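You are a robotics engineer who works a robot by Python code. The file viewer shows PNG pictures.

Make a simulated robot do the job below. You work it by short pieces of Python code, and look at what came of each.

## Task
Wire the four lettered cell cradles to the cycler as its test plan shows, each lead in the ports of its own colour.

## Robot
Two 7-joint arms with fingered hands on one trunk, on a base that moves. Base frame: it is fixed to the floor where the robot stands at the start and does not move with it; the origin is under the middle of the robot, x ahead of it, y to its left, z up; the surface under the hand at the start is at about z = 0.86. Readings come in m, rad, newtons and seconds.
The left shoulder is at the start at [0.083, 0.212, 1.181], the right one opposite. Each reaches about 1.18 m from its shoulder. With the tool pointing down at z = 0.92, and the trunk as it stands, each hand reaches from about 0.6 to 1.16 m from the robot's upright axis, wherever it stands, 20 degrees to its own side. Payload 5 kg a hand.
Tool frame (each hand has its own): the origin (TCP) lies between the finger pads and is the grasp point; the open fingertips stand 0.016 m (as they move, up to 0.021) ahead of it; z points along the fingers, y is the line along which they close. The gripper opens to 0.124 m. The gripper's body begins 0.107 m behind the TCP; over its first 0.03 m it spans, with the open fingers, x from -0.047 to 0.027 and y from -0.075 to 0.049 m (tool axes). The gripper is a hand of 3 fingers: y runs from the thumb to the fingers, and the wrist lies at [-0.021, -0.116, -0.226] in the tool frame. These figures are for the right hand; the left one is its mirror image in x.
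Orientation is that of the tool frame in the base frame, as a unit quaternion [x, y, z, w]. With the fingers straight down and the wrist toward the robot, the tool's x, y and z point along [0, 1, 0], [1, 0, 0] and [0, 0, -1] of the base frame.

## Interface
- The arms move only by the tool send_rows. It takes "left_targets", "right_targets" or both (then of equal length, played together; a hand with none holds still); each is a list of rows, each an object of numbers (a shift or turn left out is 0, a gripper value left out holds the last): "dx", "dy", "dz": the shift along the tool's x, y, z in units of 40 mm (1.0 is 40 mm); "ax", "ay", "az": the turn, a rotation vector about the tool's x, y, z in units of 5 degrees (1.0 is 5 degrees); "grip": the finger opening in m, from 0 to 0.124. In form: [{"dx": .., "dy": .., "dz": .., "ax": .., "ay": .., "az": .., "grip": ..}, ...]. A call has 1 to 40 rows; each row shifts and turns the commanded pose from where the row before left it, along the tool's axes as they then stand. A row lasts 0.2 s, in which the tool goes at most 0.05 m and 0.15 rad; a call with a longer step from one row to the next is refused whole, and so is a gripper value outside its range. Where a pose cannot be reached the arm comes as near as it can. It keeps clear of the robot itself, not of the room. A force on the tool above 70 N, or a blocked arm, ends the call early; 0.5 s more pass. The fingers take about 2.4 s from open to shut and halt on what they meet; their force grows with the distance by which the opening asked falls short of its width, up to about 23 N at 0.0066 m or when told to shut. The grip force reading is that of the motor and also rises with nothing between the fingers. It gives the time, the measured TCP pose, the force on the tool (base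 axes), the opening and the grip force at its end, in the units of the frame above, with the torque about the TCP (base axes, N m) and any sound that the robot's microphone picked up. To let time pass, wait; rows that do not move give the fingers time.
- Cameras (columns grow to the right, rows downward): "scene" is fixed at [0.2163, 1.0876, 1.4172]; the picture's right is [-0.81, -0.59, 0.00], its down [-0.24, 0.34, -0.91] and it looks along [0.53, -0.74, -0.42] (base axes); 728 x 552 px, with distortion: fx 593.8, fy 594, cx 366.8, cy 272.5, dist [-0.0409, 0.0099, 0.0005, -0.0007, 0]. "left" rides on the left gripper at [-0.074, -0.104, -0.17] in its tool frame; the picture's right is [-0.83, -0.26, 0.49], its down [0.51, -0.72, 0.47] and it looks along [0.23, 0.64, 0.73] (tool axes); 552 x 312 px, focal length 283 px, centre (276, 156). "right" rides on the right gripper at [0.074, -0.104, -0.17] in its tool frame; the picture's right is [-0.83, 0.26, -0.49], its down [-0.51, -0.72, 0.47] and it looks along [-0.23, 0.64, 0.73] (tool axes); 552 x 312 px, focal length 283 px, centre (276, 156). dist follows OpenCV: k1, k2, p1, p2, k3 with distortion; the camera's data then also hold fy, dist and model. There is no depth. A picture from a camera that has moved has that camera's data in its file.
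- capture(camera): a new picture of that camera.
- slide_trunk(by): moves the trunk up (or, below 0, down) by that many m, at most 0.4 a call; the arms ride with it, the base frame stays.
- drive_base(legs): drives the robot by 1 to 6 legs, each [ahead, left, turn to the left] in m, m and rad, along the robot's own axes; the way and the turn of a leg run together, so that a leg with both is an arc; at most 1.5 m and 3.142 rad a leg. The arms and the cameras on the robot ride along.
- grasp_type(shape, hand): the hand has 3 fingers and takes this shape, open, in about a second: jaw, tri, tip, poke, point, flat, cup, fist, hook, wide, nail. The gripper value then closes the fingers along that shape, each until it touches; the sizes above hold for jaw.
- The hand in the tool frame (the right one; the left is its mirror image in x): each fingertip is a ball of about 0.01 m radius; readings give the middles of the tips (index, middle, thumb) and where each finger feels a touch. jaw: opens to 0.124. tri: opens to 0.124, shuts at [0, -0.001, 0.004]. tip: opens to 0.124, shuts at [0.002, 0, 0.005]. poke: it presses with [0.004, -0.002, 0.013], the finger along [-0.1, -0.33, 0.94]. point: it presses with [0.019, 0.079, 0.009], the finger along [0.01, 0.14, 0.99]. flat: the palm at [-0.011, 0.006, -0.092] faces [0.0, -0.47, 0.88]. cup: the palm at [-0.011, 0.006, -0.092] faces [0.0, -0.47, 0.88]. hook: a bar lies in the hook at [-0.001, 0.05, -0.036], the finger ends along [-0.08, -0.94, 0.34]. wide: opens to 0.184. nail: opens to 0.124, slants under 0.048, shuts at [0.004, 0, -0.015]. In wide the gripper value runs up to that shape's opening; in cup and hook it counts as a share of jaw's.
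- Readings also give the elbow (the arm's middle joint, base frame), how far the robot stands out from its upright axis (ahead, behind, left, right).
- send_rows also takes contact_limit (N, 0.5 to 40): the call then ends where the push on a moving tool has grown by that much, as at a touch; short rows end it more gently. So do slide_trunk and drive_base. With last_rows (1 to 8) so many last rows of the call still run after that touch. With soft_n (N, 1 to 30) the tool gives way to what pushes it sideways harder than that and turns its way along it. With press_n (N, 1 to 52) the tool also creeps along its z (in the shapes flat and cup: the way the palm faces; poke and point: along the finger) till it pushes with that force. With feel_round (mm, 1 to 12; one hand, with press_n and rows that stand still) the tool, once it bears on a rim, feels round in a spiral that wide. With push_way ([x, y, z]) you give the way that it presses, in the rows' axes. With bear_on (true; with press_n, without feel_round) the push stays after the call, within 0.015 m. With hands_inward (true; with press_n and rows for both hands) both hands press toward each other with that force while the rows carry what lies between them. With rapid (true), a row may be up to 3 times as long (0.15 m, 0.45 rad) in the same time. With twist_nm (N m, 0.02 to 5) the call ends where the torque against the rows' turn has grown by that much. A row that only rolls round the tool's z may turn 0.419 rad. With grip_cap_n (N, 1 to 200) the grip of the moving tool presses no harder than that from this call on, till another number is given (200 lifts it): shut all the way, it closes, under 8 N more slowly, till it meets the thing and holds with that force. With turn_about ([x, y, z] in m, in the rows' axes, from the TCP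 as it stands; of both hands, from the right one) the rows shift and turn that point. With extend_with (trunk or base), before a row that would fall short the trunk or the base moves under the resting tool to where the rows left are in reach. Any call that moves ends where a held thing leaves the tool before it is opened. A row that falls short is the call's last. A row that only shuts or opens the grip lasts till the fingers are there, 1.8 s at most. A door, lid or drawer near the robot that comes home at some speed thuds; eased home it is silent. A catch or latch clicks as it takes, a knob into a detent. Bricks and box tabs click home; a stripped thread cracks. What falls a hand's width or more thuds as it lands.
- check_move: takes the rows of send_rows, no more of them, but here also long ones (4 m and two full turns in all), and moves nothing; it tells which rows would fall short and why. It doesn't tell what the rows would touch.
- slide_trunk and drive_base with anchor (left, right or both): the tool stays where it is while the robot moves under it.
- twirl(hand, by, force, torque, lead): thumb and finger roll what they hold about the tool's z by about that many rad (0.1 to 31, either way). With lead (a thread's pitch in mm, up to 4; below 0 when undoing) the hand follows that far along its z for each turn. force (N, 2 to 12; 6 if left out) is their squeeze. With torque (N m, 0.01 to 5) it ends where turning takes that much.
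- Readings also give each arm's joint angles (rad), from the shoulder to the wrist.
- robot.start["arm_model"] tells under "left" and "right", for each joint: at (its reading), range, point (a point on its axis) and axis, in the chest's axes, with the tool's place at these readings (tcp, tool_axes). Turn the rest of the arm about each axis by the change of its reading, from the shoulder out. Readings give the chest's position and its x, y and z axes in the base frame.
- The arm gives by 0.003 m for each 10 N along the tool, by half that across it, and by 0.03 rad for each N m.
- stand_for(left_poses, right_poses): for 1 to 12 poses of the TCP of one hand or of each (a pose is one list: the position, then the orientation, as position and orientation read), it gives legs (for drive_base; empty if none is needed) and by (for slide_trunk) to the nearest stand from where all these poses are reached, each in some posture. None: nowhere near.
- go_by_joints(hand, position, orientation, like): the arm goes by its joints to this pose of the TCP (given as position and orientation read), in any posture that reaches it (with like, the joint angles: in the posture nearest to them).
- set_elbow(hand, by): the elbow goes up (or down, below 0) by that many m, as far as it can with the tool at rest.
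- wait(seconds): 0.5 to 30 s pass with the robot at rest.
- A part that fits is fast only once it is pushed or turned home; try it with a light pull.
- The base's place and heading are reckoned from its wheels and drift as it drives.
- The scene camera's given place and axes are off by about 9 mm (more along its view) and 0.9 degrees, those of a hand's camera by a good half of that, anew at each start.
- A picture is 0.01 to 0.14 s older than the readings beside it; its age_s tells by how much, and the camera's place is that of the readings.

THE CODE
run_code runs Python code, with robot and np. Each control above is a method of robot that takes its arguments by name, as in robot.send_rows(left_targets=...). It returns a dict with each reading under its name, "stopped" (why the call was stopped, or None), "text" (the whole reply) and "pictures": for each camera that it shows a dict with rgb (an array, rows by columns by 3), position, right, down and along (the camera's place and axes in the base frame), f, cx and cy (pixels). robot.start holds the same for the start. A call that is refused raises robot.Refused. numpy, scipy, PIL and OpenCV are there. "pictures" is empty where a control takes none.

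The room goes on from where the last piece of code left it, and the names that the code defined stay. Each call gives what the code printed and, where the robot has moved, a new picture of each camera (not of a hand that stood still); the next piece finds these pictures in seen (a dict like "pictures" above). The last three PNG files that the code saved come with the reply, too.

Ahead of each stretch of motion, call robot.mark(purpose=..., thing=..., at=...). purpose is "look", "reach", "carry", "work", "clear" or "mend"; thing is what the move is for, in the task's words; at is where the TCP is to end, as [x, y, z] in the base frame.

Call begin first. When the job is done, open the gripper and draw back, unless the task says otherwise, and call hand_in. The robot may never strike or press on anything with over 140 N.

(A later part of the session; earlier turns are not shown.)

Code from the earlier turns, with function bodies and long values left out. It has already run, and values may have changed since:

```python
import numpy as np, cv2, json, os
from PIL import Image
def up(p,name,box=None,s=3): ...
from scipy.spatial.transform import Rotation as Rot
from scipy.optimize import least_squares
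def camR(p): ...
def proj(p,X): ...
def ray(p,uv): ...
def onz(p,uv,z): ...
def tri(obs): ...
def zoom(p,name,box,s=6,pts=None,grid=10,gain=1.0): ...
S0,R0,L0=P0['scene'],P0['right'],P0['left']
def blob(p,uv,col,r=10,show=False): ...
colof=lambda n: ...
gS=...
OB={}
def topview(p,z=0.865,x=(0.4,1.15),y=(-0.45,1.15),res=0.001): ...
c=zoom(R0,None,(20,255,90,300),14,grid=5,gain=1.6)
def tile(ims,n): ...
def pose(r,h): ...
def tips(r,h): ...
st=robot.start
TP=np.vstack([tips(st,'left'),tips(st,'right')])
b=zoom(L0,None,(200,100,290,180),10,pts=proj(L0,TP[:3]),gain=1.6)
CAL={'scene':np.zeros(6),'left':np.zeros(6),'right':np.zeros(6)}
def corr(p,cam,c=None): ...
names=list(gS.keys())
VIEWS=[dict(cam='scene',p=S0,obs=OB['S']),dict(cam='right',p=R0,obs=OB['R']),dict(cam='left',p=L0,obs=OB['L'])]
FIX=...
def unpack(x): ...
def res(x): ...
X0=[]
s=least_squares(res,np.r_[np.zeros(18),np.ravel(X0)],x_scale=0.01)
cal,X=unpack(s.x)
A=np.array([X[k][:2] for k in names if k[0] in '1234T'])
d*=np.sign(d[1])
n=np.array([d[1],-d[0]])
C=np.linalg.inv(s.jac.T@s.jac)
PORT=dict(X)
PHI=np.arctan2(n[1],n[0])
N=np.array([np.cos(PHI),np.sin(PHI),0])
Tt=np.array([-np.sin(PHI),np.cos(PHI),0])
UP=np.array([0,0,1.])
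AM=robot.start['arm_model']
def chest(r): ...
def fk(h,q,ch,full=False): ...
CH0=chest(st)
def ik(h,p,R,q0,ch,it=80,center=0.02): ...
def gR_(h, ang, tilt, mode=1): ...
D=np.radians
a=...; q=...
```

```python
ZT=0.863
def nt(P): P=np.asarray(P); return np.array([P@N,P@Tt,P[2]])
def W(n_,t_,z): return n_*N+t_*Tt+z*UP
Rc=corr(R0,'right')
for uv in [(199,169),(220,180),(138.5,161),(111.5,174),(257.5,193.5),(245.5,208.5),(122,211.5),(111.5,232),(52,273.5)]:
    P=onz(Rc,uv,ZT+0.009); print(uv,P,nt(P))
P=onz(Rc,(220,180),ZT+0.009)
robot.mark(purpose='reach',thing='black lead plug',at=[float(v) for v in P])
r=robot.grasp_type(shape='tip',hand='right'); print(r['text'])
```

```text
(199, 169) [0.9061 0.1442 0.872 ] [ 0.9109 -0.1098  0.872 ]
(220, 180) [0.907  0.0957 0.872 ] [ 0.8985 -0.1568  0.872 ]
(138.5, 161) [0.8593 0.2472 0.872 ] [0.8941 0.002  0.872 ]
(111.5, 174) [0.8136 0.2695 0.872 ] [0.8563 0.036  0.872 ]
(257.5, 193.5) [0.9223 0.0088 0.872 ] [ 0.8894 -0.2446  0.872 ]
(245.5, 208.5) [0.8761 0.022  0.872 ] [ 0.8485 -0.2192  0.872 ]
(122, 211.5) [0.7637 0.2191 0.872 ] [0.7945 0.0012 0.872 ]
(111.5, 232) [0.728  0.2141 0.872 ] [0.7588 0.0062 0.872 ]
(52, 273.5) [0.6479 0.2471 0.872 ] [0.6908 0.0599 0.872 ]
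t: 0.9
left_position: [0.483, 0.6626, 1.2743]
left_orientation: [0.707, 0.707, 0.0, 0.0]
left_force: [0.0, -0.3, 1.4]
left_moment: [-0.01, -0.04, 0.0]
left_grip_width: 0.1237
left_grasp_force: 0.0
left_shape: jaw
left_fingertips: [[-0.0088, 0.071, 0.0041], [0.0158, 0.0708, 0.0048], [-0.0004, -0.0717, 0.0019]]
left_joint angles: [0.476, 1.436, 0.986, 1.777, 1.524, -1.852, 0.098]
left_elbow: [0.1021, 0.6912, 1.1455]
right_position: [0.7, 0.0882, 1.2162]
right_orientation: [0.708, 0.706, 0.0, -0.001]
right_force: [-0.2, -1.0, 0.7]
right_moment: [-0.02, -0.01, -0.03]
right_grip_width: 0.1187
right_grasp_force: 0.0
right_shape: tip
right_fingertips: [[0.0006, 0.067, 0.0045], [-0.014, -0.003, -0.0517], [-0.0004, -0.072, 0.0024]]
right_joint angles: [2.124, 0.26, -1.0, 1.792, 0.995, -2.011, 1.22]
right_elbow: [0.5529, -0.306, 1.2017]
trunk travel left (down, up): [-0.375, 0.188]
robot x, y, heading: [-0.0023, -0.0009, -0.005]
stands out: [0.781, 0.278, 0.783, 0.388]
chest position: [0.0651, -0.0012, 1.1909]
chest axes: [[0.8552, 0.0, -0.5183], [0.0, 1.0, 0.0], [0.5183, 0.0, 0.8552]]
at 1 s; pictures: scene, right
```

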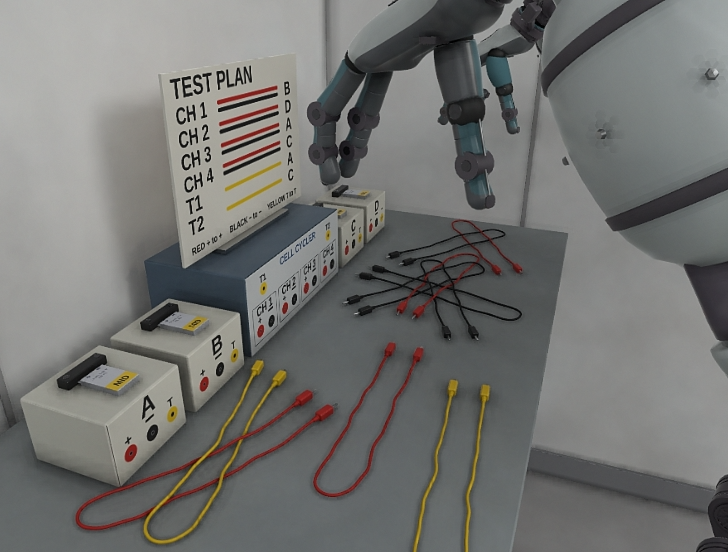

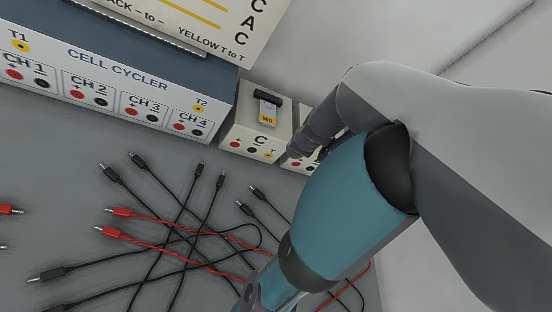

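```python
from scipy.spatial.transform import Slerp
from scipy.interpolate import CubicSpline, PchipInterpolator
LAST={'r':r}; LOG=[]
def cur(h):
    return pose(LAST['r'],h)
def rotang(A,B): return np.linalg.norm(Rot.from_matrix(A.T@B).as_rotvec())
def path(p0,R0_,wps,v=0.035,w=0.12,blend=0.04,ease=True,nmin=2):
    # wps: list of (p,R). corners rounded; returns list of poses, one per row
    P=[np.array(p0)]+[np.array(x[0]) for x in wps]; Rs=[R0_]+[x[1] for x in wps]
    c=[0]
    for i in range(1,len(P)): c.append(c[-1]+max(np.linalg.norm(P[i]-P[i-1])/v,rotang(Rs[i-1],Rs[i])/w,1e-3))
    c=np.array(c); M=2000; s=np.linspace(0,c[-1],M)
    Pd=np.stack([np.interp(s,c,np.array(P)[:,k]) for k in range(3)],1)
    Q=Slerp(c,Rot.from_matrix(np.array(Rs)))(s).as_quat()
    for i in range(1,M):
        if Q[i]@Q[i-1]<0: Q[i]*=-1
    if len(P)>2 and blend>0:
        k=int(min(blend/v/c[-1]*M,M//3))
        def sm(A):
            E=np.vstack([2*A[0]-A[k:0:-1],A,2*A[-1]-A[-2:-k-2:-1]])
            ker=np.hanning(2*k+1);ker/=ker.sum()
            return np.stack([np.convolve(E[:,j],ker,'valid') for j in range(A.shape[1])],1)
        if k>2: Pd=sm(Pd);Q=sm(Q)
    n_=max(nmin,int(np.ceil(c[-1]+(2 if ease else 0))))
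    sp=np.ones(n_)
    if ease and n_>=4: sp[0]=sp[-1]=0.3; sp[1]=sp[-2]=0.7
    u=np.cumsum(sp)/sp.sum()
    out=[]
    for a in u:
        x=a*(M-1);i=min(int(x),M-2);f=x-i
        out.append((Pd[i]*(1-f)+Pd[i+1]*f,Rot.from_quat(Q[i]*(1-f)+Q[i+1]*f).as_matrix()))
    return out
def torows(p0,R0_,poses,grip=None):
    rows=[];p,R=p0,R0_
    for i,(q,S) in enumerate(poses):
        d=R.T@(q-p)/0.04; a=np.degrees(Rot.from_matrix(R.T@S).as_rotvec())/5
        row=dict(zip(['dx','dy','dz','ax','ay','az'],[float(x) for x in np.r_[d,a]]))
        if grip is not None:
            g=grip[i] if hasattr(grip,'__len__') else grip
            if g is not None: row['grip']=float(g)
        rows.append(row);p,R=q,S
    return rows
def simarm(h,poses,center=0.0,show=4):
    q=LAST['r'][h+'_joint angles'];ch=chest(LAST['r'])
    for i,(p,R) in enumerate(poses):
        q,e,a=ik(h,p,R,q,ch,it=6,center=center)
        if i%show==0 or i==len(poses)-1: print(i,q.round(2),round(e,3),round(a,3),'elbow',nt(fk(h,q,ch,True)[2][3]).round(2))
TILT=D(35)
K3b=onz(Rc,(220,180),ZT+0.009)
Rg=gR_('right',D(1),TILT)
hov=K3b+0.055*UP-0.02*N
p0,R0_=cur('right')
ps=path(p0,R0_,[(hov,Rg)])
print(len(ps)); simarm('right',ps); simarm('right',ps,0.01)
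rows=torows(p0,R0_,ps,0.03)
print(robot.check_move(right_targets=rows)['text'])
Sc=corr(S0,'scene');Lc=corr(L0,'left')
for o in [[(Sc,(184,267)),(Lc,(306.5,56.5))],[(Sc,(245,279)),(Lc,(342,68.5))],[(Sc,(187.5,356.5)),(Lc,(298,131))],[(Sc,(300.5,195.5)),(Rc,(249.5,69))]]:
    x,e=tri(o);print(nt(x),e)
for uv in [(530,470),(700,505),(513,550),(567,233),(400,211)]: print(uv,nt(onz(Sc,uv,0)),nt(onz(Sc,uv,ZT)))
```

```text
16
0 [ 2.13  0.26 -1.02  1.8   0.98 -2.    1.26] 0.001 0.006 elbow [ 0.45 -0.45  1.2 ]
4 [ 2.05  0.27 -1.14  1.8   0.76 -2.    1.65] 0.002 0.008 elbow [ 0.45 -0.45  1.16]
8 [ 1.99  0.22 -1.3   1.7   0.61 -2.    2.12] 0.006 0.025 elbow [ 0.45 -0.43  1.13]
12 [ 1.95  0.12 -1.42  1.45  0.56 -2.    2.57] 0.007 0.028 elbow [ 0.47 -0.38  1.1 ]
15 [ 1.91  0.04 -1.45  1.28  0.55 -2.    2.78] 0.003 0.011 elbow [ 0.48 -0.34  1.09]
0 [ 2.21  0.31 -1.12  1.8   1.08 -1.92  1.31] 0.0 0.0 elbow [ 0.43 -0.46  1.24]
4 [ 2.32  0.34 -1.47  1.8   1.03 -1.77  1.85] 0.0 0.0 elbow [ 0.42 -0.47  1.28]
8 [ 2.27  0.25 -1.63  1.7   0.93 -1.82  2.34] 0.0 0.0 elbow [ 0.45 -0.44  1.25]
12 [ 2.12  0.12 -1.65  1.45  0.81 -1.91  2.73] 0.0 0.0 elbow [ 0.47 -0.38  1.18]
15 [ 1.99  0.05 -1.56  1.28  0.68 -1.96  2.85] 0.0 0.0 elbow [ 0.48 -0.35  1.12]
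every row is in reach
right fingertips at the last pose, as now bent (base frame): [[0.893, 0.023, 0.925], [0.849, 0.093, 0.961], [0.889, 0.162, 0.925]]
[1.079  0.2756 1.0235] [array([0.2, 0.2]), array([-0.1, -0.1])]
[0.9804 0.2531 1.0087] [array([0.4, 0.4]), array([-0.3, -0.3])]
[0.9815 0.4139 0.9591] [array([0.3, 0.3]), array([-0.2, -0.2])]
[ 1.0771 -0.1411  1.0239] [array([-0.3, -0.4]), array([-0.2,  0.5])]
(530, 470) [ 0.5116 -0.6222  0.    ] [0.5054 0.3606 0.863 ]
(700, 505) [-0.0105 -0.6491  0.    ] [0.3018 0.35   0.863 ]
(513, 550) [ 0.5193 -0.2782  0.    ] [0.5084 0.4947 0.863 ]
(567, 233) [ 0.5324 -2.9978  0.    ] [ 0.5135 -0.5661  0.863 ]
(400, 211) [ 1.7242 -3.0171  0.    ] [ 0.9784 -0.5736  0.863 ]
at 1 s; pictures: scene
```

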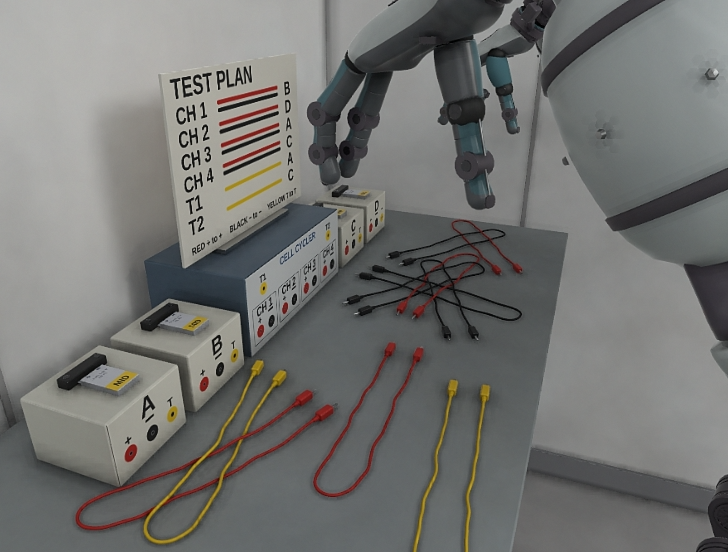

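```python
HIST=[]
def brief(r,h):
    p,R=pose(r,h)
    print('t',r['t'],'stop:',r['stopped'],'| ntz',nt(p).round(4),'F ntz',nt(r[h+'_force']).round(1),'M',r[h+'_moment'],'w',r[h+'_grip_width'],'gf',r[h+'_grasp_force'])
    print('   q',r[h+'_joint angles'],'elbow',nt(r[h+'_elbow']).round(2),'tips',r[h+'_fingertips'])
    known=('t:','left_position','left_orient','left_force','left_moment','left_grip_w','left_grasp_f','left_shape','left_fingert','left_joint','left_elbow','right_position','right_orient','right_force','right_moment','right_grip_w','right_grasp_f','right_shape','right_fingert','right_joint','right_elbow','trunk travel','robot x','stands out','chest ')
    for l in r['text'].split('\n'):
        if l.strip() and not l.startswith(known): print('   >',l)
def send(h,rows,quiet=False,**kw):
    r=robot.send_rows(**{h+'_targets':rows},**kw); LAST['r']=r; HIST.append(r)
    if not quiet: brief(r,h)
    return r
def mark(purpose,thing,at): robot.mark(purpose=purpose,thing=thing,at=[float(v) for v in at])
mark('reach','black lead plug',K3b)
r=send('right',rows)
p,R=pose(r,'right'); print('err',p-hov,Rot.from_matrix(R@Rg.T).as_rotvec(), r['pictures'].keys(), r['chest position'])
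pic=r['pictures']['right']; print({k:v for k,v in pic.items() if k!='rgb'})
q=corr(pic,'right')
zoom(pic,'a.png',(0,0,552,312),3,pts=proj(q,np.array([PORT[k] for k in names]+[K3b]+list(tips(r,'right')))),grid=20)
```

```text
t 4.5 stop: None | ntz [ 0.8797 -0.1576  0.9259] F ntz [ 0.5  0.3 -0.4] M [-0.05, -0.01, 0.01] w 0.0271 gf 0.1
   q [2.037, 0.049, -1.644, 1.276, 0.773, -1.915, 2.892] elbow [ 0.48 -0.35  1.15] tips [[0.0019, 0.0251, 0.0053], [-0.0133, -0.0037, -0.0568], [-0.0002, -0.0261, 0.0046]]
   > right joints allow a turn about the tool's z of: [0.175, -6.283]
err [ 0.0014 -0.0005 -0.0011] [-0.0003  0.0015  0.0034] dict_keys([]) [0.0653, -0.0002, 1.1935]
Traceback (most recent call last):
  File "code9", line 18, in <module>
    pic=r['pictures']['right']; print({k:v for k,v in pic.items() if k!='rgb'})
        ~~~~~~~~~~~~~^^^^^^^^^
KeyError: 'right'
at 4 s; pictures: scene, right
```

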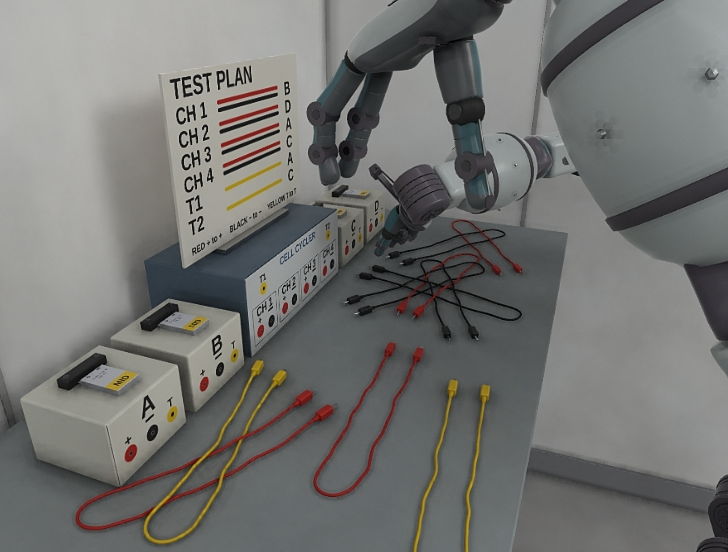

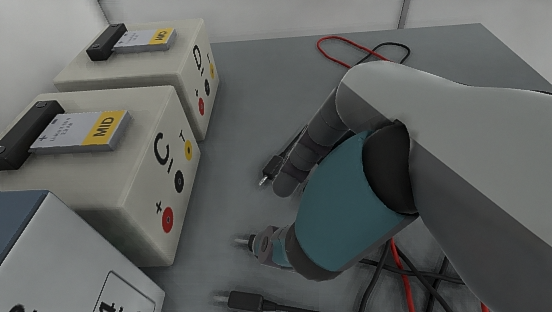

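```python
def cap(cam):
    r=robot.capture(camera=cam)
    return r['pictures'][cam] if 'pictures' in r else r
c=robot.capture(camera='right'); print(c.keys()); print(c.get('text'))
pic=seen['right']; print({k:v for k,v in pic.items() if k!='rgb'})
r=LAST['r']
p,R=pose(r,'right'); print(R.T@(pic['position']-p),(R.T@camR(pic)).T)
p_,R_=pose(st,'right'); print(R_.T@(R0['position']-p_),(R_.T@camR(R0)).T)
q=corr(pic,'right')
zoom(pic,'a.png',(140,40,360,312),6,pts=proj(q,np.array([PORT[k] for k in names]+[K3b]+list(tips(r,'right')))),grid=10,gain=1.6)
```

```text
dict_keys(['stopped', 'text', 'taken', 'pictures'])
taken
{'position': array([0.8501, 0.1926, 1.1073]), 'right': array([-0.9568, -0.2821, -0.071 ]), 'down': array([-0.1614,  0.718 , -0.6771]), 'along': array([ 0.2419, -0.6363, -0.7325]), 'f': 282.8, 'cx': 276.0, 'cy': 156.0, 'age_s': 0.047}
[ 0.0735 -0.1036 -0.1699] [[-0.8299  0.262  -0.4926]
 [-0.5074 -0.7214  0.4713]
 [-0.2319  0.641   0.7316]]
[ 0.0737 -0.1035 -0.1701] [[-0.8293  0.2626 -0.4933]
 [-0.5091 -0.719   0.4733]
 [-0.2304  0.6436  0.7299]]
at 4 s; pictures: a.png
```

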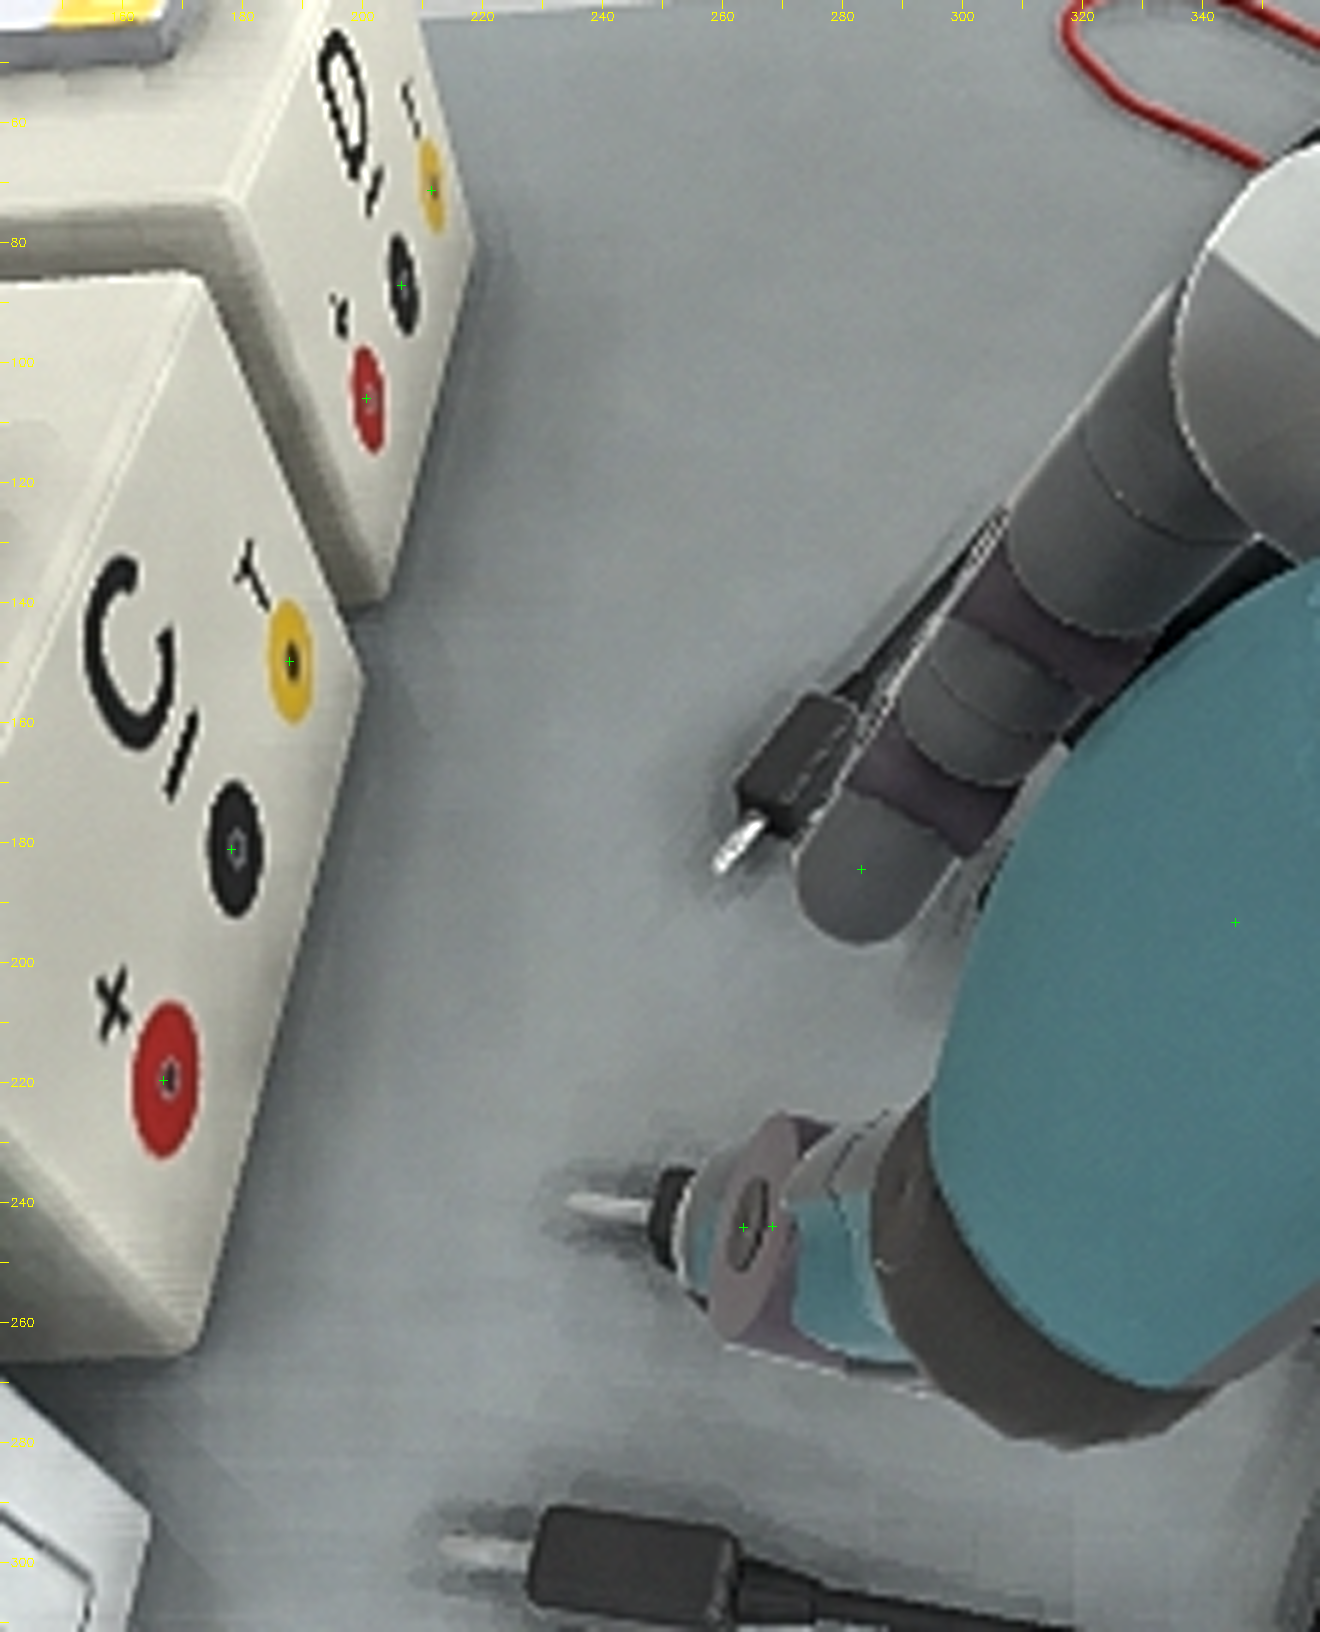

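```python
PR=0.0115
def discbias(q,P):
    a=np.linspace(0,2*np.pi,40,endpoint=False)
    uv=proj(q,P+PR*(np.outer(np.cos(a),Tt)+np.outer(np.sin(a),UP)))
    (x,y),sz,_=cv2.fitEllipse((uv*100).astype(np.float32))
    return np.array([x,y])/100-proj(q,P)[0],np.array(sz)/100
def findports(pic,cam,keys=None,tol=3.0,verbose=True):
    q=corr(pic,cam);o={}
    H,Wd=pic['rgb'].shape[:2]
    for k in (keys or names):
        P=PORT[k]
        if (P-q['position'])@q['along']<0.05: continue
        uv=proj(q,P)[0]
        if not(0<uv[0]<Wd and 0<uv[1]<H): continue
        b,sz=discbias(q,P)
        if not(sz.max()/2<uv[0]<Wd-sz.max()/2-1 and sz.max()/2<uv[1]<H-sz.max()/2-1): continue
        try: c,s_=blob(pic,uv+np.array([0,0]),colof(k),r=int(sz.max()*0.5+5))
        except Exception as e: continue
        ok=np.linalg.norm(c-b-uv)<tol and abs(max(s_)-sz.max())<0.09*sz.max()+.4 and abs(min(s_)-sz.min())<1.1
        if ok: o[k]=c-b
        if verbose and (ok or verbose>1): print('  ',k,(c-b-uv).round(2),np.round(s_,1),sz.round(1),ok)
    return o
o=findports(pic,'right',verbose=2)
def plugpts(c,Rp,dims):
    L,Wd,H,PL=dims
    box=np.array([[x*L/2,y*Wd/2,z*H/2] for x in(-1,1) for y in(-1,1) for z in(-1,1)])
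    return c+box@Rp.T, c+np.array([[L/2,0,0],[L/2+PL,0,0],[-L/2,0,0],[-L/2-0.012,0,0]])@Rp.T
def Rplug(yaw,pitch=0,roll=0): return Rot.from_euler('ZYX',[yaw,-pitch,roll]).as_matrix()
def drawplug(pic,q,plugs,box,s=12,gain=1.6,name=None,pts=None):
    im=zoom(pic,None,box,s,gain=gain,grid=5 if s>=10 else 10,pts=pts)
    x0,y0=max(int(box[0]),0),max(int(box[1]),0)
    f=lambda uv:(int(round((uv[0]-x0+.5)*s-.5)),int(round((uv[1]-y0+.5)*s-.5)))
    for c,Rp in plugs:
        B,A=plugpts(c,Rp,DIMS);b=proj(q,B);a=proj(q,A)
        for i in range(8):
            for j in range(i):
                if bin(i^j).count('1')==1: cv2.line(im,f(b[i]),f(b[j]),(0,255,255),1,cv2.LINE_AA)
        cv2.line(im,f(a[0]),f(a[1]),(255,0,255),1,cv2.LINE_AA);cv2.line(im,f(a[2]),f(a[3]),(255,0,255),1,cv2.LINE_AA)
    if name: Image.fromarray(im).save(name)
    return im
DIMS=(0.026,0.014,0.014,0.015)
K3a=onz(Rc,(199,169),ZT+0.009);K3a[2]=ZT+0.007;K3b[2]=ZT+.007
pl=[(K3a,Rplug(D(1))),(K3b,Rplug(D(1)))]
drawplug(pic,q,pl,(200,220,300,312),14,name='a.png')
drawplug(R0,Rc,pl,(185,150,240,200),16,name='b.png')
```

```text
C+ [ 0.73 -0.32] [11.  26.1] [11.9 27.3] True
   C- [ 0.74 -0.  ] [ 9.1 22.6] [ 9.8 23.9] True
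   CT [0.39 0.18] [ 7.1 20.4] [ 8.  21.6] True
   D+ [0.45 0.28] [ 5.2 17.9] [ 5.7 18.8] True
   D- [0.39 0.29] [ 4.5 16.8] [ 4.9 17.7] True
   DT [ 0.18 -0.45] [ 3.9 16.9] [ 4.2 16.8] True
at 4 s; pictures: a.png, b.png
```

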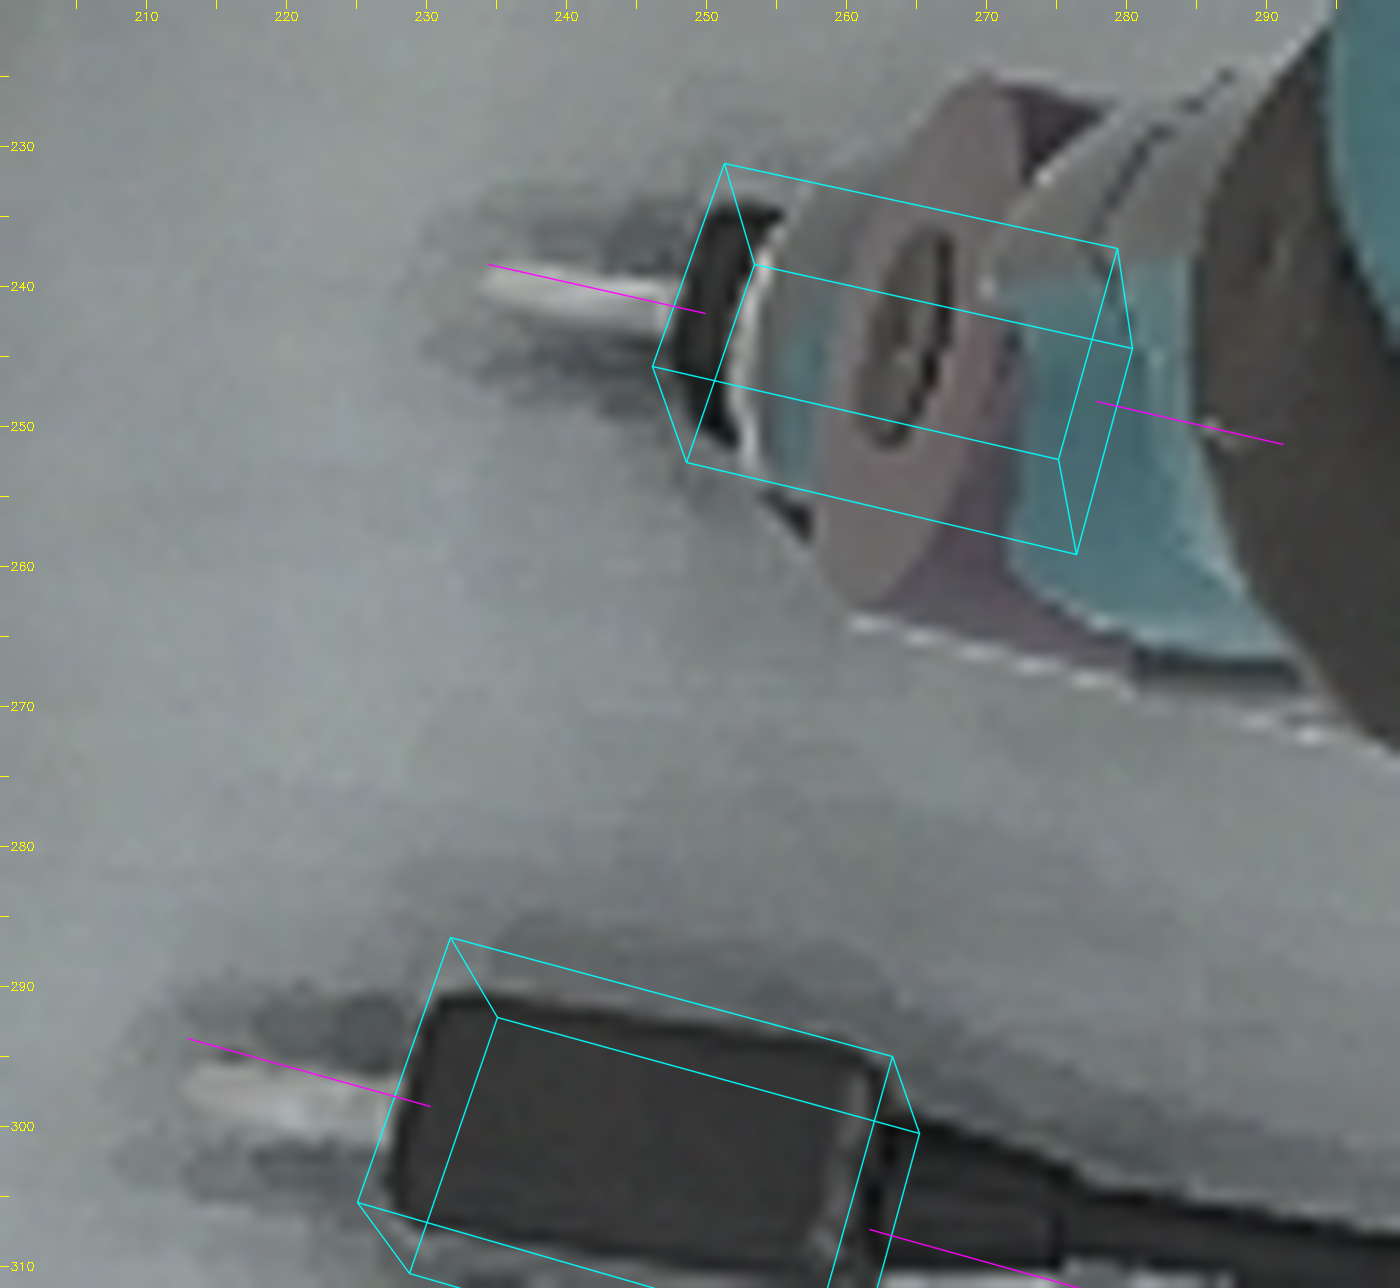

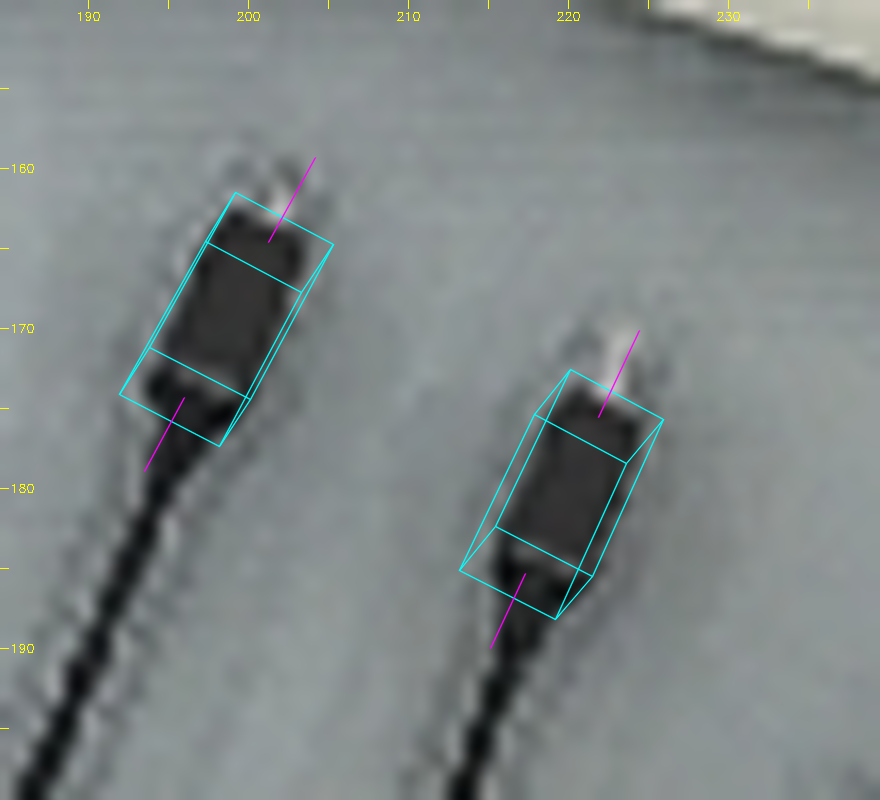

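```python
PR=0.011
VIEWS.append(dict(cam='right',p=pic,obs=o))
FIX.append(('right',pic,tips(r,'right')[0],(282.8,185.3),1.0))
# structured port model
def portmodel(m):
    phi,zc,zt,zb=m[:4]; N_=np.array([np.cos(phi),np.sin(phi),0]);T_=np.array([-np.sin(phi),np.cos(phi),0])
    out={}
    n0,t0,pch,pp,tT,pc=m[4:10]
    for i in range(4):
        for s_,sg in(('+',1),('-',-1)): out[str(i+1)+s_]=n0*N_+(t0+(1.5-i)*pch+sg*pp/2)*T_+zc*UP
    out['T1']=n0*N_+(t0+tT)*T_+zt*UP; out['T2']=n0*N_+(t0-tT)*T_+zt*UP
    for j,b in enumerate('ABCD'):
        nb,tb=m[10+2*j:12+2*j]
        for s_,sg in(('+',1),('-',0),('T',-1)): out[b+s_]=nb*N_+(tb+sg*pc)*T_+zb*UP
    return out
PM=np.array([PHI,.8972,.9702,.897,.9801,.0676,.09,.038,.135,.042,.9806,.5064,.9805,.3466,.9803,-.2118,.9801,-.3706])
def viewcorr(q,d):
    q=dict(q); q['position']=q['position']+d[:3]; q['right'],q['down'],q['along']=(Rot.from_rotvec(d[3:]).as_matrix()@camR(q)).T; return q
def BA(show=True):
    global PM,PORT,PHI,N,Tt
    hv=[i for i,v in enumerate(VIEWS) if v['cam']!='scene']
    def res(x):
        cal={'scene':x[:6],'left':x[6:12],'right':x[12:18]};X=portmodel(x[18:36]);dv=x[36:].reshape(-1,6)
        r=[cal['scene']/np.array([.005,.005,.008,.009,.009,.009])]
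        for h in('left','right'): r.append(cal[h]/np.array([.003,.003,.004,.005,.005,.005]))
        r.append((dv/np.array([.0003]*3+[.001]*3)).ravel())
        r.append((x[28:36:2]-x[22])/0.0005); r.append([(x[19]-x[21])/0.0005])
        for i,v in enumerate(VIEWS):
            q=corr(v['p'],v['cam'],cal[v['cam']]); ks=list(v['obs'])
            if i in hv: q=viewcorr(q,dv[hv.index(i)])
            r.append(((proj(q,np.array([X[k] for k in ks]))-np.array([v['obs'][k] for k in ks]))/0.2).ravel())
        for cam,p,P,uv,s in FIX: r.append((proj(corr(p,cam,cal[cam]),P)[0]-uv)/s)
        return np.concatenate(r)
    s=least_squares(res,np.r_[CAL['scene'],CAL['left'],CAL['right'],PM,np.zeros(6*len(hv))],x_scale=0.01,loss='soft_l1')
    x=s.x; CAL.update({'scene':x[:6],'left':x[6:12],'right':x[12:18]}); PM=x[18:36]; PORT=portmodel(PM); PHI=PM[0]
    N=np.array([np.cos(PHI),np.sin(PHI),0]); Tt=np.array([-np.sin(PHI),np.cos(PHI),0])
    if show:
        sd=np.sqrt(np.diag(np.linalg.inv(s.jac.T@s.jac)))
        print('cost',round(s.cost,1),'phi',np.degrees(PHI).round(2)); print(CAL); print(PM,sd[18:24]); print('view corr mm/mrad',(x[36:].reshape(-1,6)*1000).round(1)[-4:])
BA()
Sc,Lc,Rc=corr(S0,'scene'),corr(L0,'left'),corr(R0,'right');q=corr(pic,'right')
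_sph=np.array([[np.cos(a)*np.cos(b),np.sin(a)*np.cos(b),np.sin(b)] for a in np.linspace(0,2*np.pi,12,endpoint=False) for b in np.linspace(-1.5,1.5,7)])
def hullpts(c,Rp,dims,rr=0.0018):
    L,Wd,H,PL=dims
    cs=np.array([[x*(L/2-rr),y*(Wd/2-rr),z*(H/2-rr)] for x in(-1,1) for y in(-1,1) for z in(-1,1)])
    body=(cs[:,None]+rr*_sph[None]).reshape(-1,3)
    a=np.linspace(0,2*np.pi,16,endpoint=False); ring=np.stack([0*a,np.cos(a),np.sin(a)],1)
    boot=np.vstack([ring*0.004+[-L/2,0,0],ring*0.0026+[-L/2-0.012,0,0]])
    cab=np.vstack([ring*0.002+[-L/2,0,0],ring*0.002+[-L/2-0.024,0,0]])
    return [c+b@Rp.T for b in (body,boot,cab)]
def sdfhull(uv,G):
    h=cv2.convexHull(uv.astype(np.float32),returnPoints=False).ravel(); V=uv[h]
    E=np.roll(V,-1,0)-V; nn=np.stack([E[:,1],-E[:,0]],1); nn/=np.linalg.norm(nn,axis=1)[:,None]+1e-12
    if ((V.mean(0)-V[0])@nn[0])>0: nn=-nn
    return (G@nn.T-(V*nn).sum(1)).max(1)
def colmask(rgb,col,box):
    c=rgb[box[1]:box[3],box[0]:box[2]].astype(float)
    if col=='k':
        g=c.mean(2); bg=np.percentile(g,70); return np.clip((0.78*bg-g)/(0.36*bg),0,1)
    if col=='r':
        m=(c[...,0]-c[...,1])/(c[...,0]+c[...,1]+20); return np.clip((m-0.08)/0.3,0,1)
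    m=((c[...,0]+c[...,1])/2-c[...,2])/(c.mean(2)+20); return np.clip((m-np.percentile(m,25)-0.12)/0.6,0,1)
def plugres(pic,q,col,c,Rp,dims,prep):
    G,m,wt=prep
    d=np.min([sdfhull(proj(q,h),G) for h in hullpts(c,Rp,dims)],0)
    return (np.clip(0.5-d/1.6,0,1)-m)*wt
def plugprep(pic,q,col,c,Rp,margin=5,occ=None):
    hs=hullpts(c,Rp,DIMS); uv=proj(q,np.vstack(hs[:2])); H,Wd=pic['rgb'].shape[:2]
    box=[max(int(uv[:,0].min())-margin-8,0),max(int(uv[:,1].min())-margin-8,0),min(int(uv[:,0].max())+margin+9,Wd),min(int(uv[:,1].max())+margin+9,H)]
    m=colmask(pic['rgb'],col,box); U,V=np.meshgrid(np.arange(box[0],box[2]),np.arange(box[1],box[3])); G=np.stack([U.ravel(),V.ravel()],1).astype(float)
    keep=sdfhull(uv,G)<margin
    if occ is not None: keep&=~occ[box[1]:box[3],box[0]:box[2]].ravel()
    return G[keep],m.ravel()[keep],1.0
test=[('k',K3a,1,[(R0,Rc),(S0,Sc),(pic,q)]),('r',onz(Rc,(122,211.5),ZT+.008),100,[(R0,Rc),(S0,Sc),(L0,Lc)]),('r',onz(Rc,(111.5,232),ZT+.008),95,[(R0,Rc),(S0,Sc),(L0,Lc)]),
      ('y',onz(Sc,(452.5,387),ZT+.008),-70,[(S0,Sc),(L0,Lc)]),('y',onz(Sc,(485,392),ZT+.008),-70,[(S0,Sc),(L0,Lc)]),('r',onz(Sc,(324,412.5),ZT+.008),-92,[(S0,Sc),(L0,Lc)]),('r',onz(Sc,(304,397.5),ZT+.008),-90,[(S0,Sc),(L0,Lc)]),('k',onz(Rc,(52,273.5),ZT+.008),135,[(R0,Rc),(S0,Sc)])]
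DIMS=(0.026,0.012,0.012,0.015)
preps=[[plugprep(p_,q_,col,c,Rplug(D(a)),3) for p_,q_ in vs] for col,c,a,vs in test]
def f(x):
    dims=(x[0],x[1],x[2],.015);out=[]
    for i,(col,c,a,vs) in enumerate(test):
        y=x[3+4*i:7+4*i]
        for (p_,q_),pr in zip(vs,preps[i]): out.append(plugres(p_,q_,col,y[:3],Rplug(y[3]*50),dims,pr))
    return np.concatenate(out)
s=least_squares(f,np.r_[DIMS[:3],np.ravel([np.r_[c,D(a)/50] for col,c,a,vs in test])],x_scale=0.001,diff_step=None,max_nfev=15)
print(s.x[:3]); 
for y in s.x[3:].reshape(-1,4): print(y[:3],np.degrees(y[3]*50).round(1))
```

```text
cost 10.6 phi 16.02
{'scene': array([ 0.0036,  0.0048, -0.0015,  0.001 , -0.0034, -0.0104]), 'left': array([ 0.0011,  0.0018, -0.0038, -0.0017,  0.0064, -0.0003]), 'right': array([ 0.0019,  0.0022, -0.0028, -0.0023, -0.0022,  0.0068])}
[ 0.2796  0.8979  0.9708  0.8978  0.9795  0.0664  0.0898  0.0379  0.1349  0.0418  0.9796  0.5052  0.9795  0.3456  0.9795 -0.2133  0.9795 -0.3725] [0.0024 0.0024 0.0022 0.0024 0.0011 0.0019]
view corr mm/mrad [[ 0.  -0.1 -0.1 -0.1  0.4 -0.5]
 [-0.   0.  -0.  -0.1  0.1 -0. ]
 [ 0.   0.   0.1 -0.5 -0.3  0.1]]
[0.0275 0.0122 0.012 ]
[0.9059 0.1438 0.8696] 7.0
[0.7624 0.2188 0.872 ] 105.5
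[0.7272 0.2138 0.8719] 96.1
[0.5548 0.3911 0.8683] -68.6
[0.5084 0.3726 0.8681] -68.9
[0.6741 0.559  0.8689] -93.8
[0.7214 0.5502 0.8691] -89.9
[0.6475 0.247  0.8679] 132.8
at 4 s; pictures: none, as the robot has not moved
```

```python
DIMS=(0.0278,0.012,0.012,0.015); ZT=0.8628; ZP=ZT+0.006
def fitplug(views,col,c,yaw,free_z=False,occ=None,z=None):
    c=np.array(c,float); c[2]=ZP if z is None else z; x=np.r_[c,yaw/50]
    for margin in (6,3):
        preps=[plugprep(p_,q_,col,x[:3],Rplug(x[3]*50),margin,occ if i==0 else None) for i,(p_,q_) in enumerate(views)]
        def f(y):
            out=[plugres(p_,q_,col,y[:3],Rplug(y[3]*50),DIMS,pr) for (p_,q_),pr in zip(views,preps)]
            out.append([(y[2]-c[2])/(0.003 if free_z else 0.00005)])
            return np.concatenate(out)
        s=least_squares(f,x,x_scale=0.001,max_nfev=20); x=s.x
    return x[:3],x[3]*50
c,yaw=fitplug([(R0,Rc),(S0,Sc)],'k',K3b,D(5)); print(c,np.degrees(yaw))
drawplug(pic,q,[(c,Rplug(yaw))],(220,220,290,270),14,name='a.png')
tp=onz(q,(233.5,239.7),ZP); print(tp, tp-(DIMS[0]/2+DIMS[3])*np.array([np.cos(yaw),np.sin(yaw),0]))
GP=np.array([0.001,-0.0005,0.005])
def gp(h): return GP*np.array([1 if h=='right' else -1,1,1])
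c=(c+tp-(DIMS[0]/2+DIMS[3])*np.array([np.cos(yaw),np.sin(yaw),0]))/2
pd=np.array([np.cos(yaw),np.sin(yaw),0]); Rg=gR_('right',yaw,TILT)
ball=c-0.002*pd; ball[2]=ZT+0.0095
tgt=ball-Rg@gp('right')
p0,R0_=cur('right')
ps=path(p0,R0_,[(tgt+0.018*UP,Rg),(tgt-0.004*UP,Rg)],v=0.006,blend=0.012,ease=False)
mark('reach','black lead plug',tgt)
r=send('right',torows(p0,R0_,ps,0.028),contact_limit=3)
p,R=pose(r,'right');print(p-tgt,tips(r,'right'))
```

```text
[0.907  0.0949 0.8688] 5.684445704965697
[0.9357 0.0973 0.8688] [0.907  0.0944 0.8688]
t 7.5 stop: stopped in row 10 (right hand): the force on the tool changed by as much as was asked; the commanded pose now lies on the row's line, as far along as the tool got | ntz [ 0.8924 -0.1582  0.8773] F ntz [-0.4  0.   0.2] M [0.01, -0.01, 0.0] w 0.0271 gf 0.0
   q [2.009, 0.051, -1.698, 1.253, 0.742, -1.81, 2.868] elbow [ 0.48 -0.34  1.12] tips [[0.0011, 0.0243, 0.0046], [-0.0133, -0.0037, -0.0568], [-0.0006, -0.0252, 0.0041]]
   > right joints allow a turn about the tool's z of: [0.524, -6.283]
   > stopped in row 10 (right hand): the force on the tool changed by as much as was asked; the commanded pose now lies on the row's line, as far along as the tool got
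[0.     0.0007 0.0015] [[0.9072 0.0704 0.8742]
 [0.8578 0.0939 0.9162]
 [0.9008 0.1196 0.8735]]
at 8 s; pictures: scene, right, a.png
```

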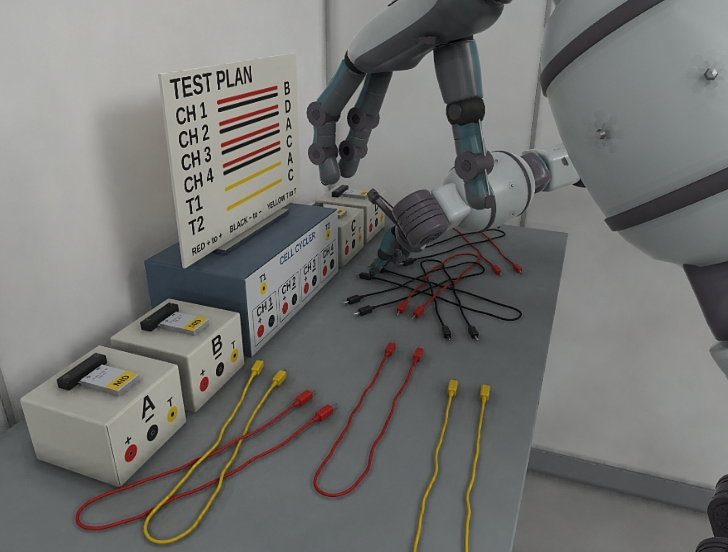

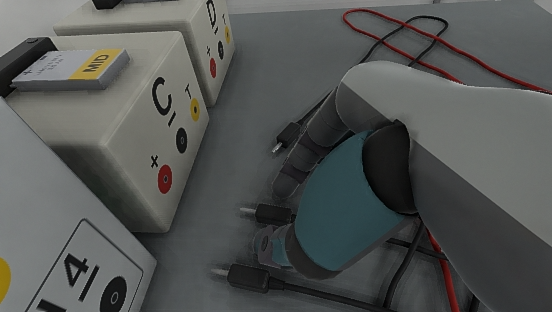

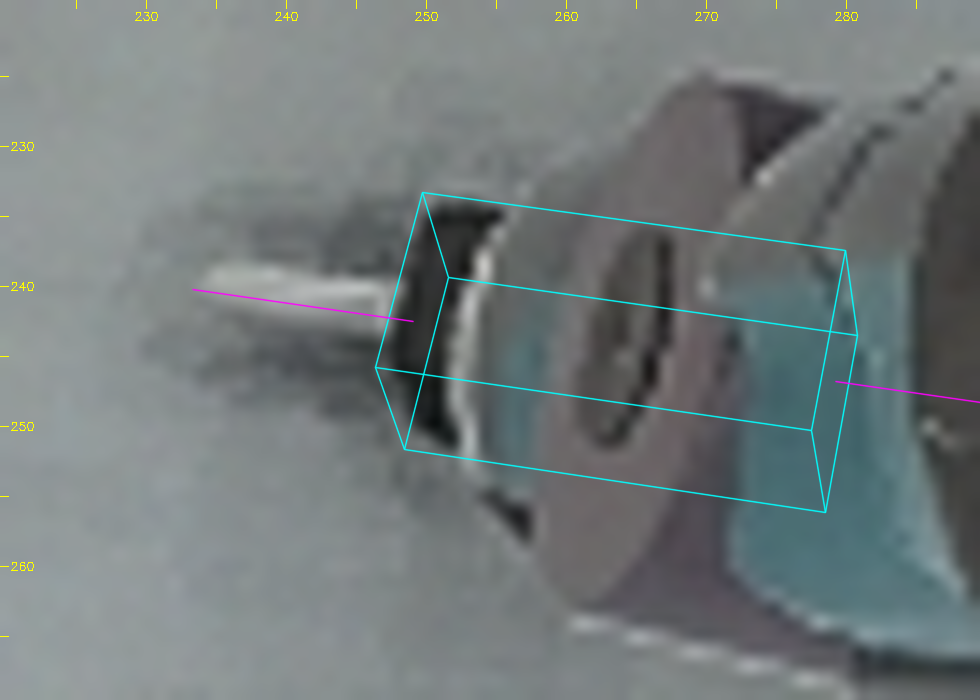

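```python
pic=seen['right'];q=corr(pic,'right')
o=findports(pic,'right'); VIEWS.append(dict(cam='right',p=pic,obs=o))
im1=drawplug(pic,q,[(c,Rplug(yaw)),(np.array([0.9059,0.1438,ZP]),Rplug(D(7)))],(205,170,315,300),9,gain=2,pts=proj(q,tips(LAST['r'],'right')))
pic_pre=pic
p,R=cur('right')
r=send('right',[{},{},{'grip':0.0},{}],press_n=3,push_way=[float(v) for v in R.T@(-UP)])
print(tips(r,'right'))
pic=cap('right');q=corr(pic,'right')
im2=drawplug(pic,q,[(c,Rplug(yaw)),(np.array([0.9059,0.1438,ZP]),Rplug(D(7)))],(205,170,315,300),9,gain=2,pts=proj(q,tips(LAST['r'],'right')))
Image.fromarray(tile([im1,im2],2)).save('a.png')
```

```text
C+ [0.97 0.95] [14.2 29.3] [14.6 29.3] True
   C- [0.75 0.92] [11.1 25.9] [11.4 25.8] True
   CT [0.76 0.79] [ 8.7 23. ] [ 9.  23.4] True
   D+ [0.58 0.48] [ 5.8 20.2] [ 6.2 20.4] True
   D- [0.53 0.43] [ 5.1 18.9] [ 5.1 19.2] True
   DT [0.56 0.71] [ 4.7 18.4] [ 4.3 18.1] True
t 10.2 stop: None | ntz [ 0.8913 -0.1584  0.8761] F ntz [ 1.7 -0.3  2.8] M [0.08, 0.0, -0.01] w 0.0091 gf 23.1
   q [2.005, 0.049, -1.696, 1.253, 0.738, -1.81, 2.869] elbow [ 0.48 -0.35  1.12] tips [[0.0029, 0.0124, 0.005], [-0.0131, -0.0031, -0.071], [0.0008, -0.0141, 0.0024]]
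   > left_mean force: [-0.18, -0.1, 0.04]
   > right_mean force: [0.09, 0.59, 2.43]
   > right_touch: [[0.0009, 0.006, 0.0053], -, [-0.0004, -0.0065, 0.0033]]
   > right joints allow a turn about the tool's z of: [0.524, -6.283]
[[0.9068 0.0819 0.8737]
 [0.8488 0.0921 0.9267]
 [0.9011 0.108  0.8746]]
at 10 s; pictures: scene, right, a.png
```

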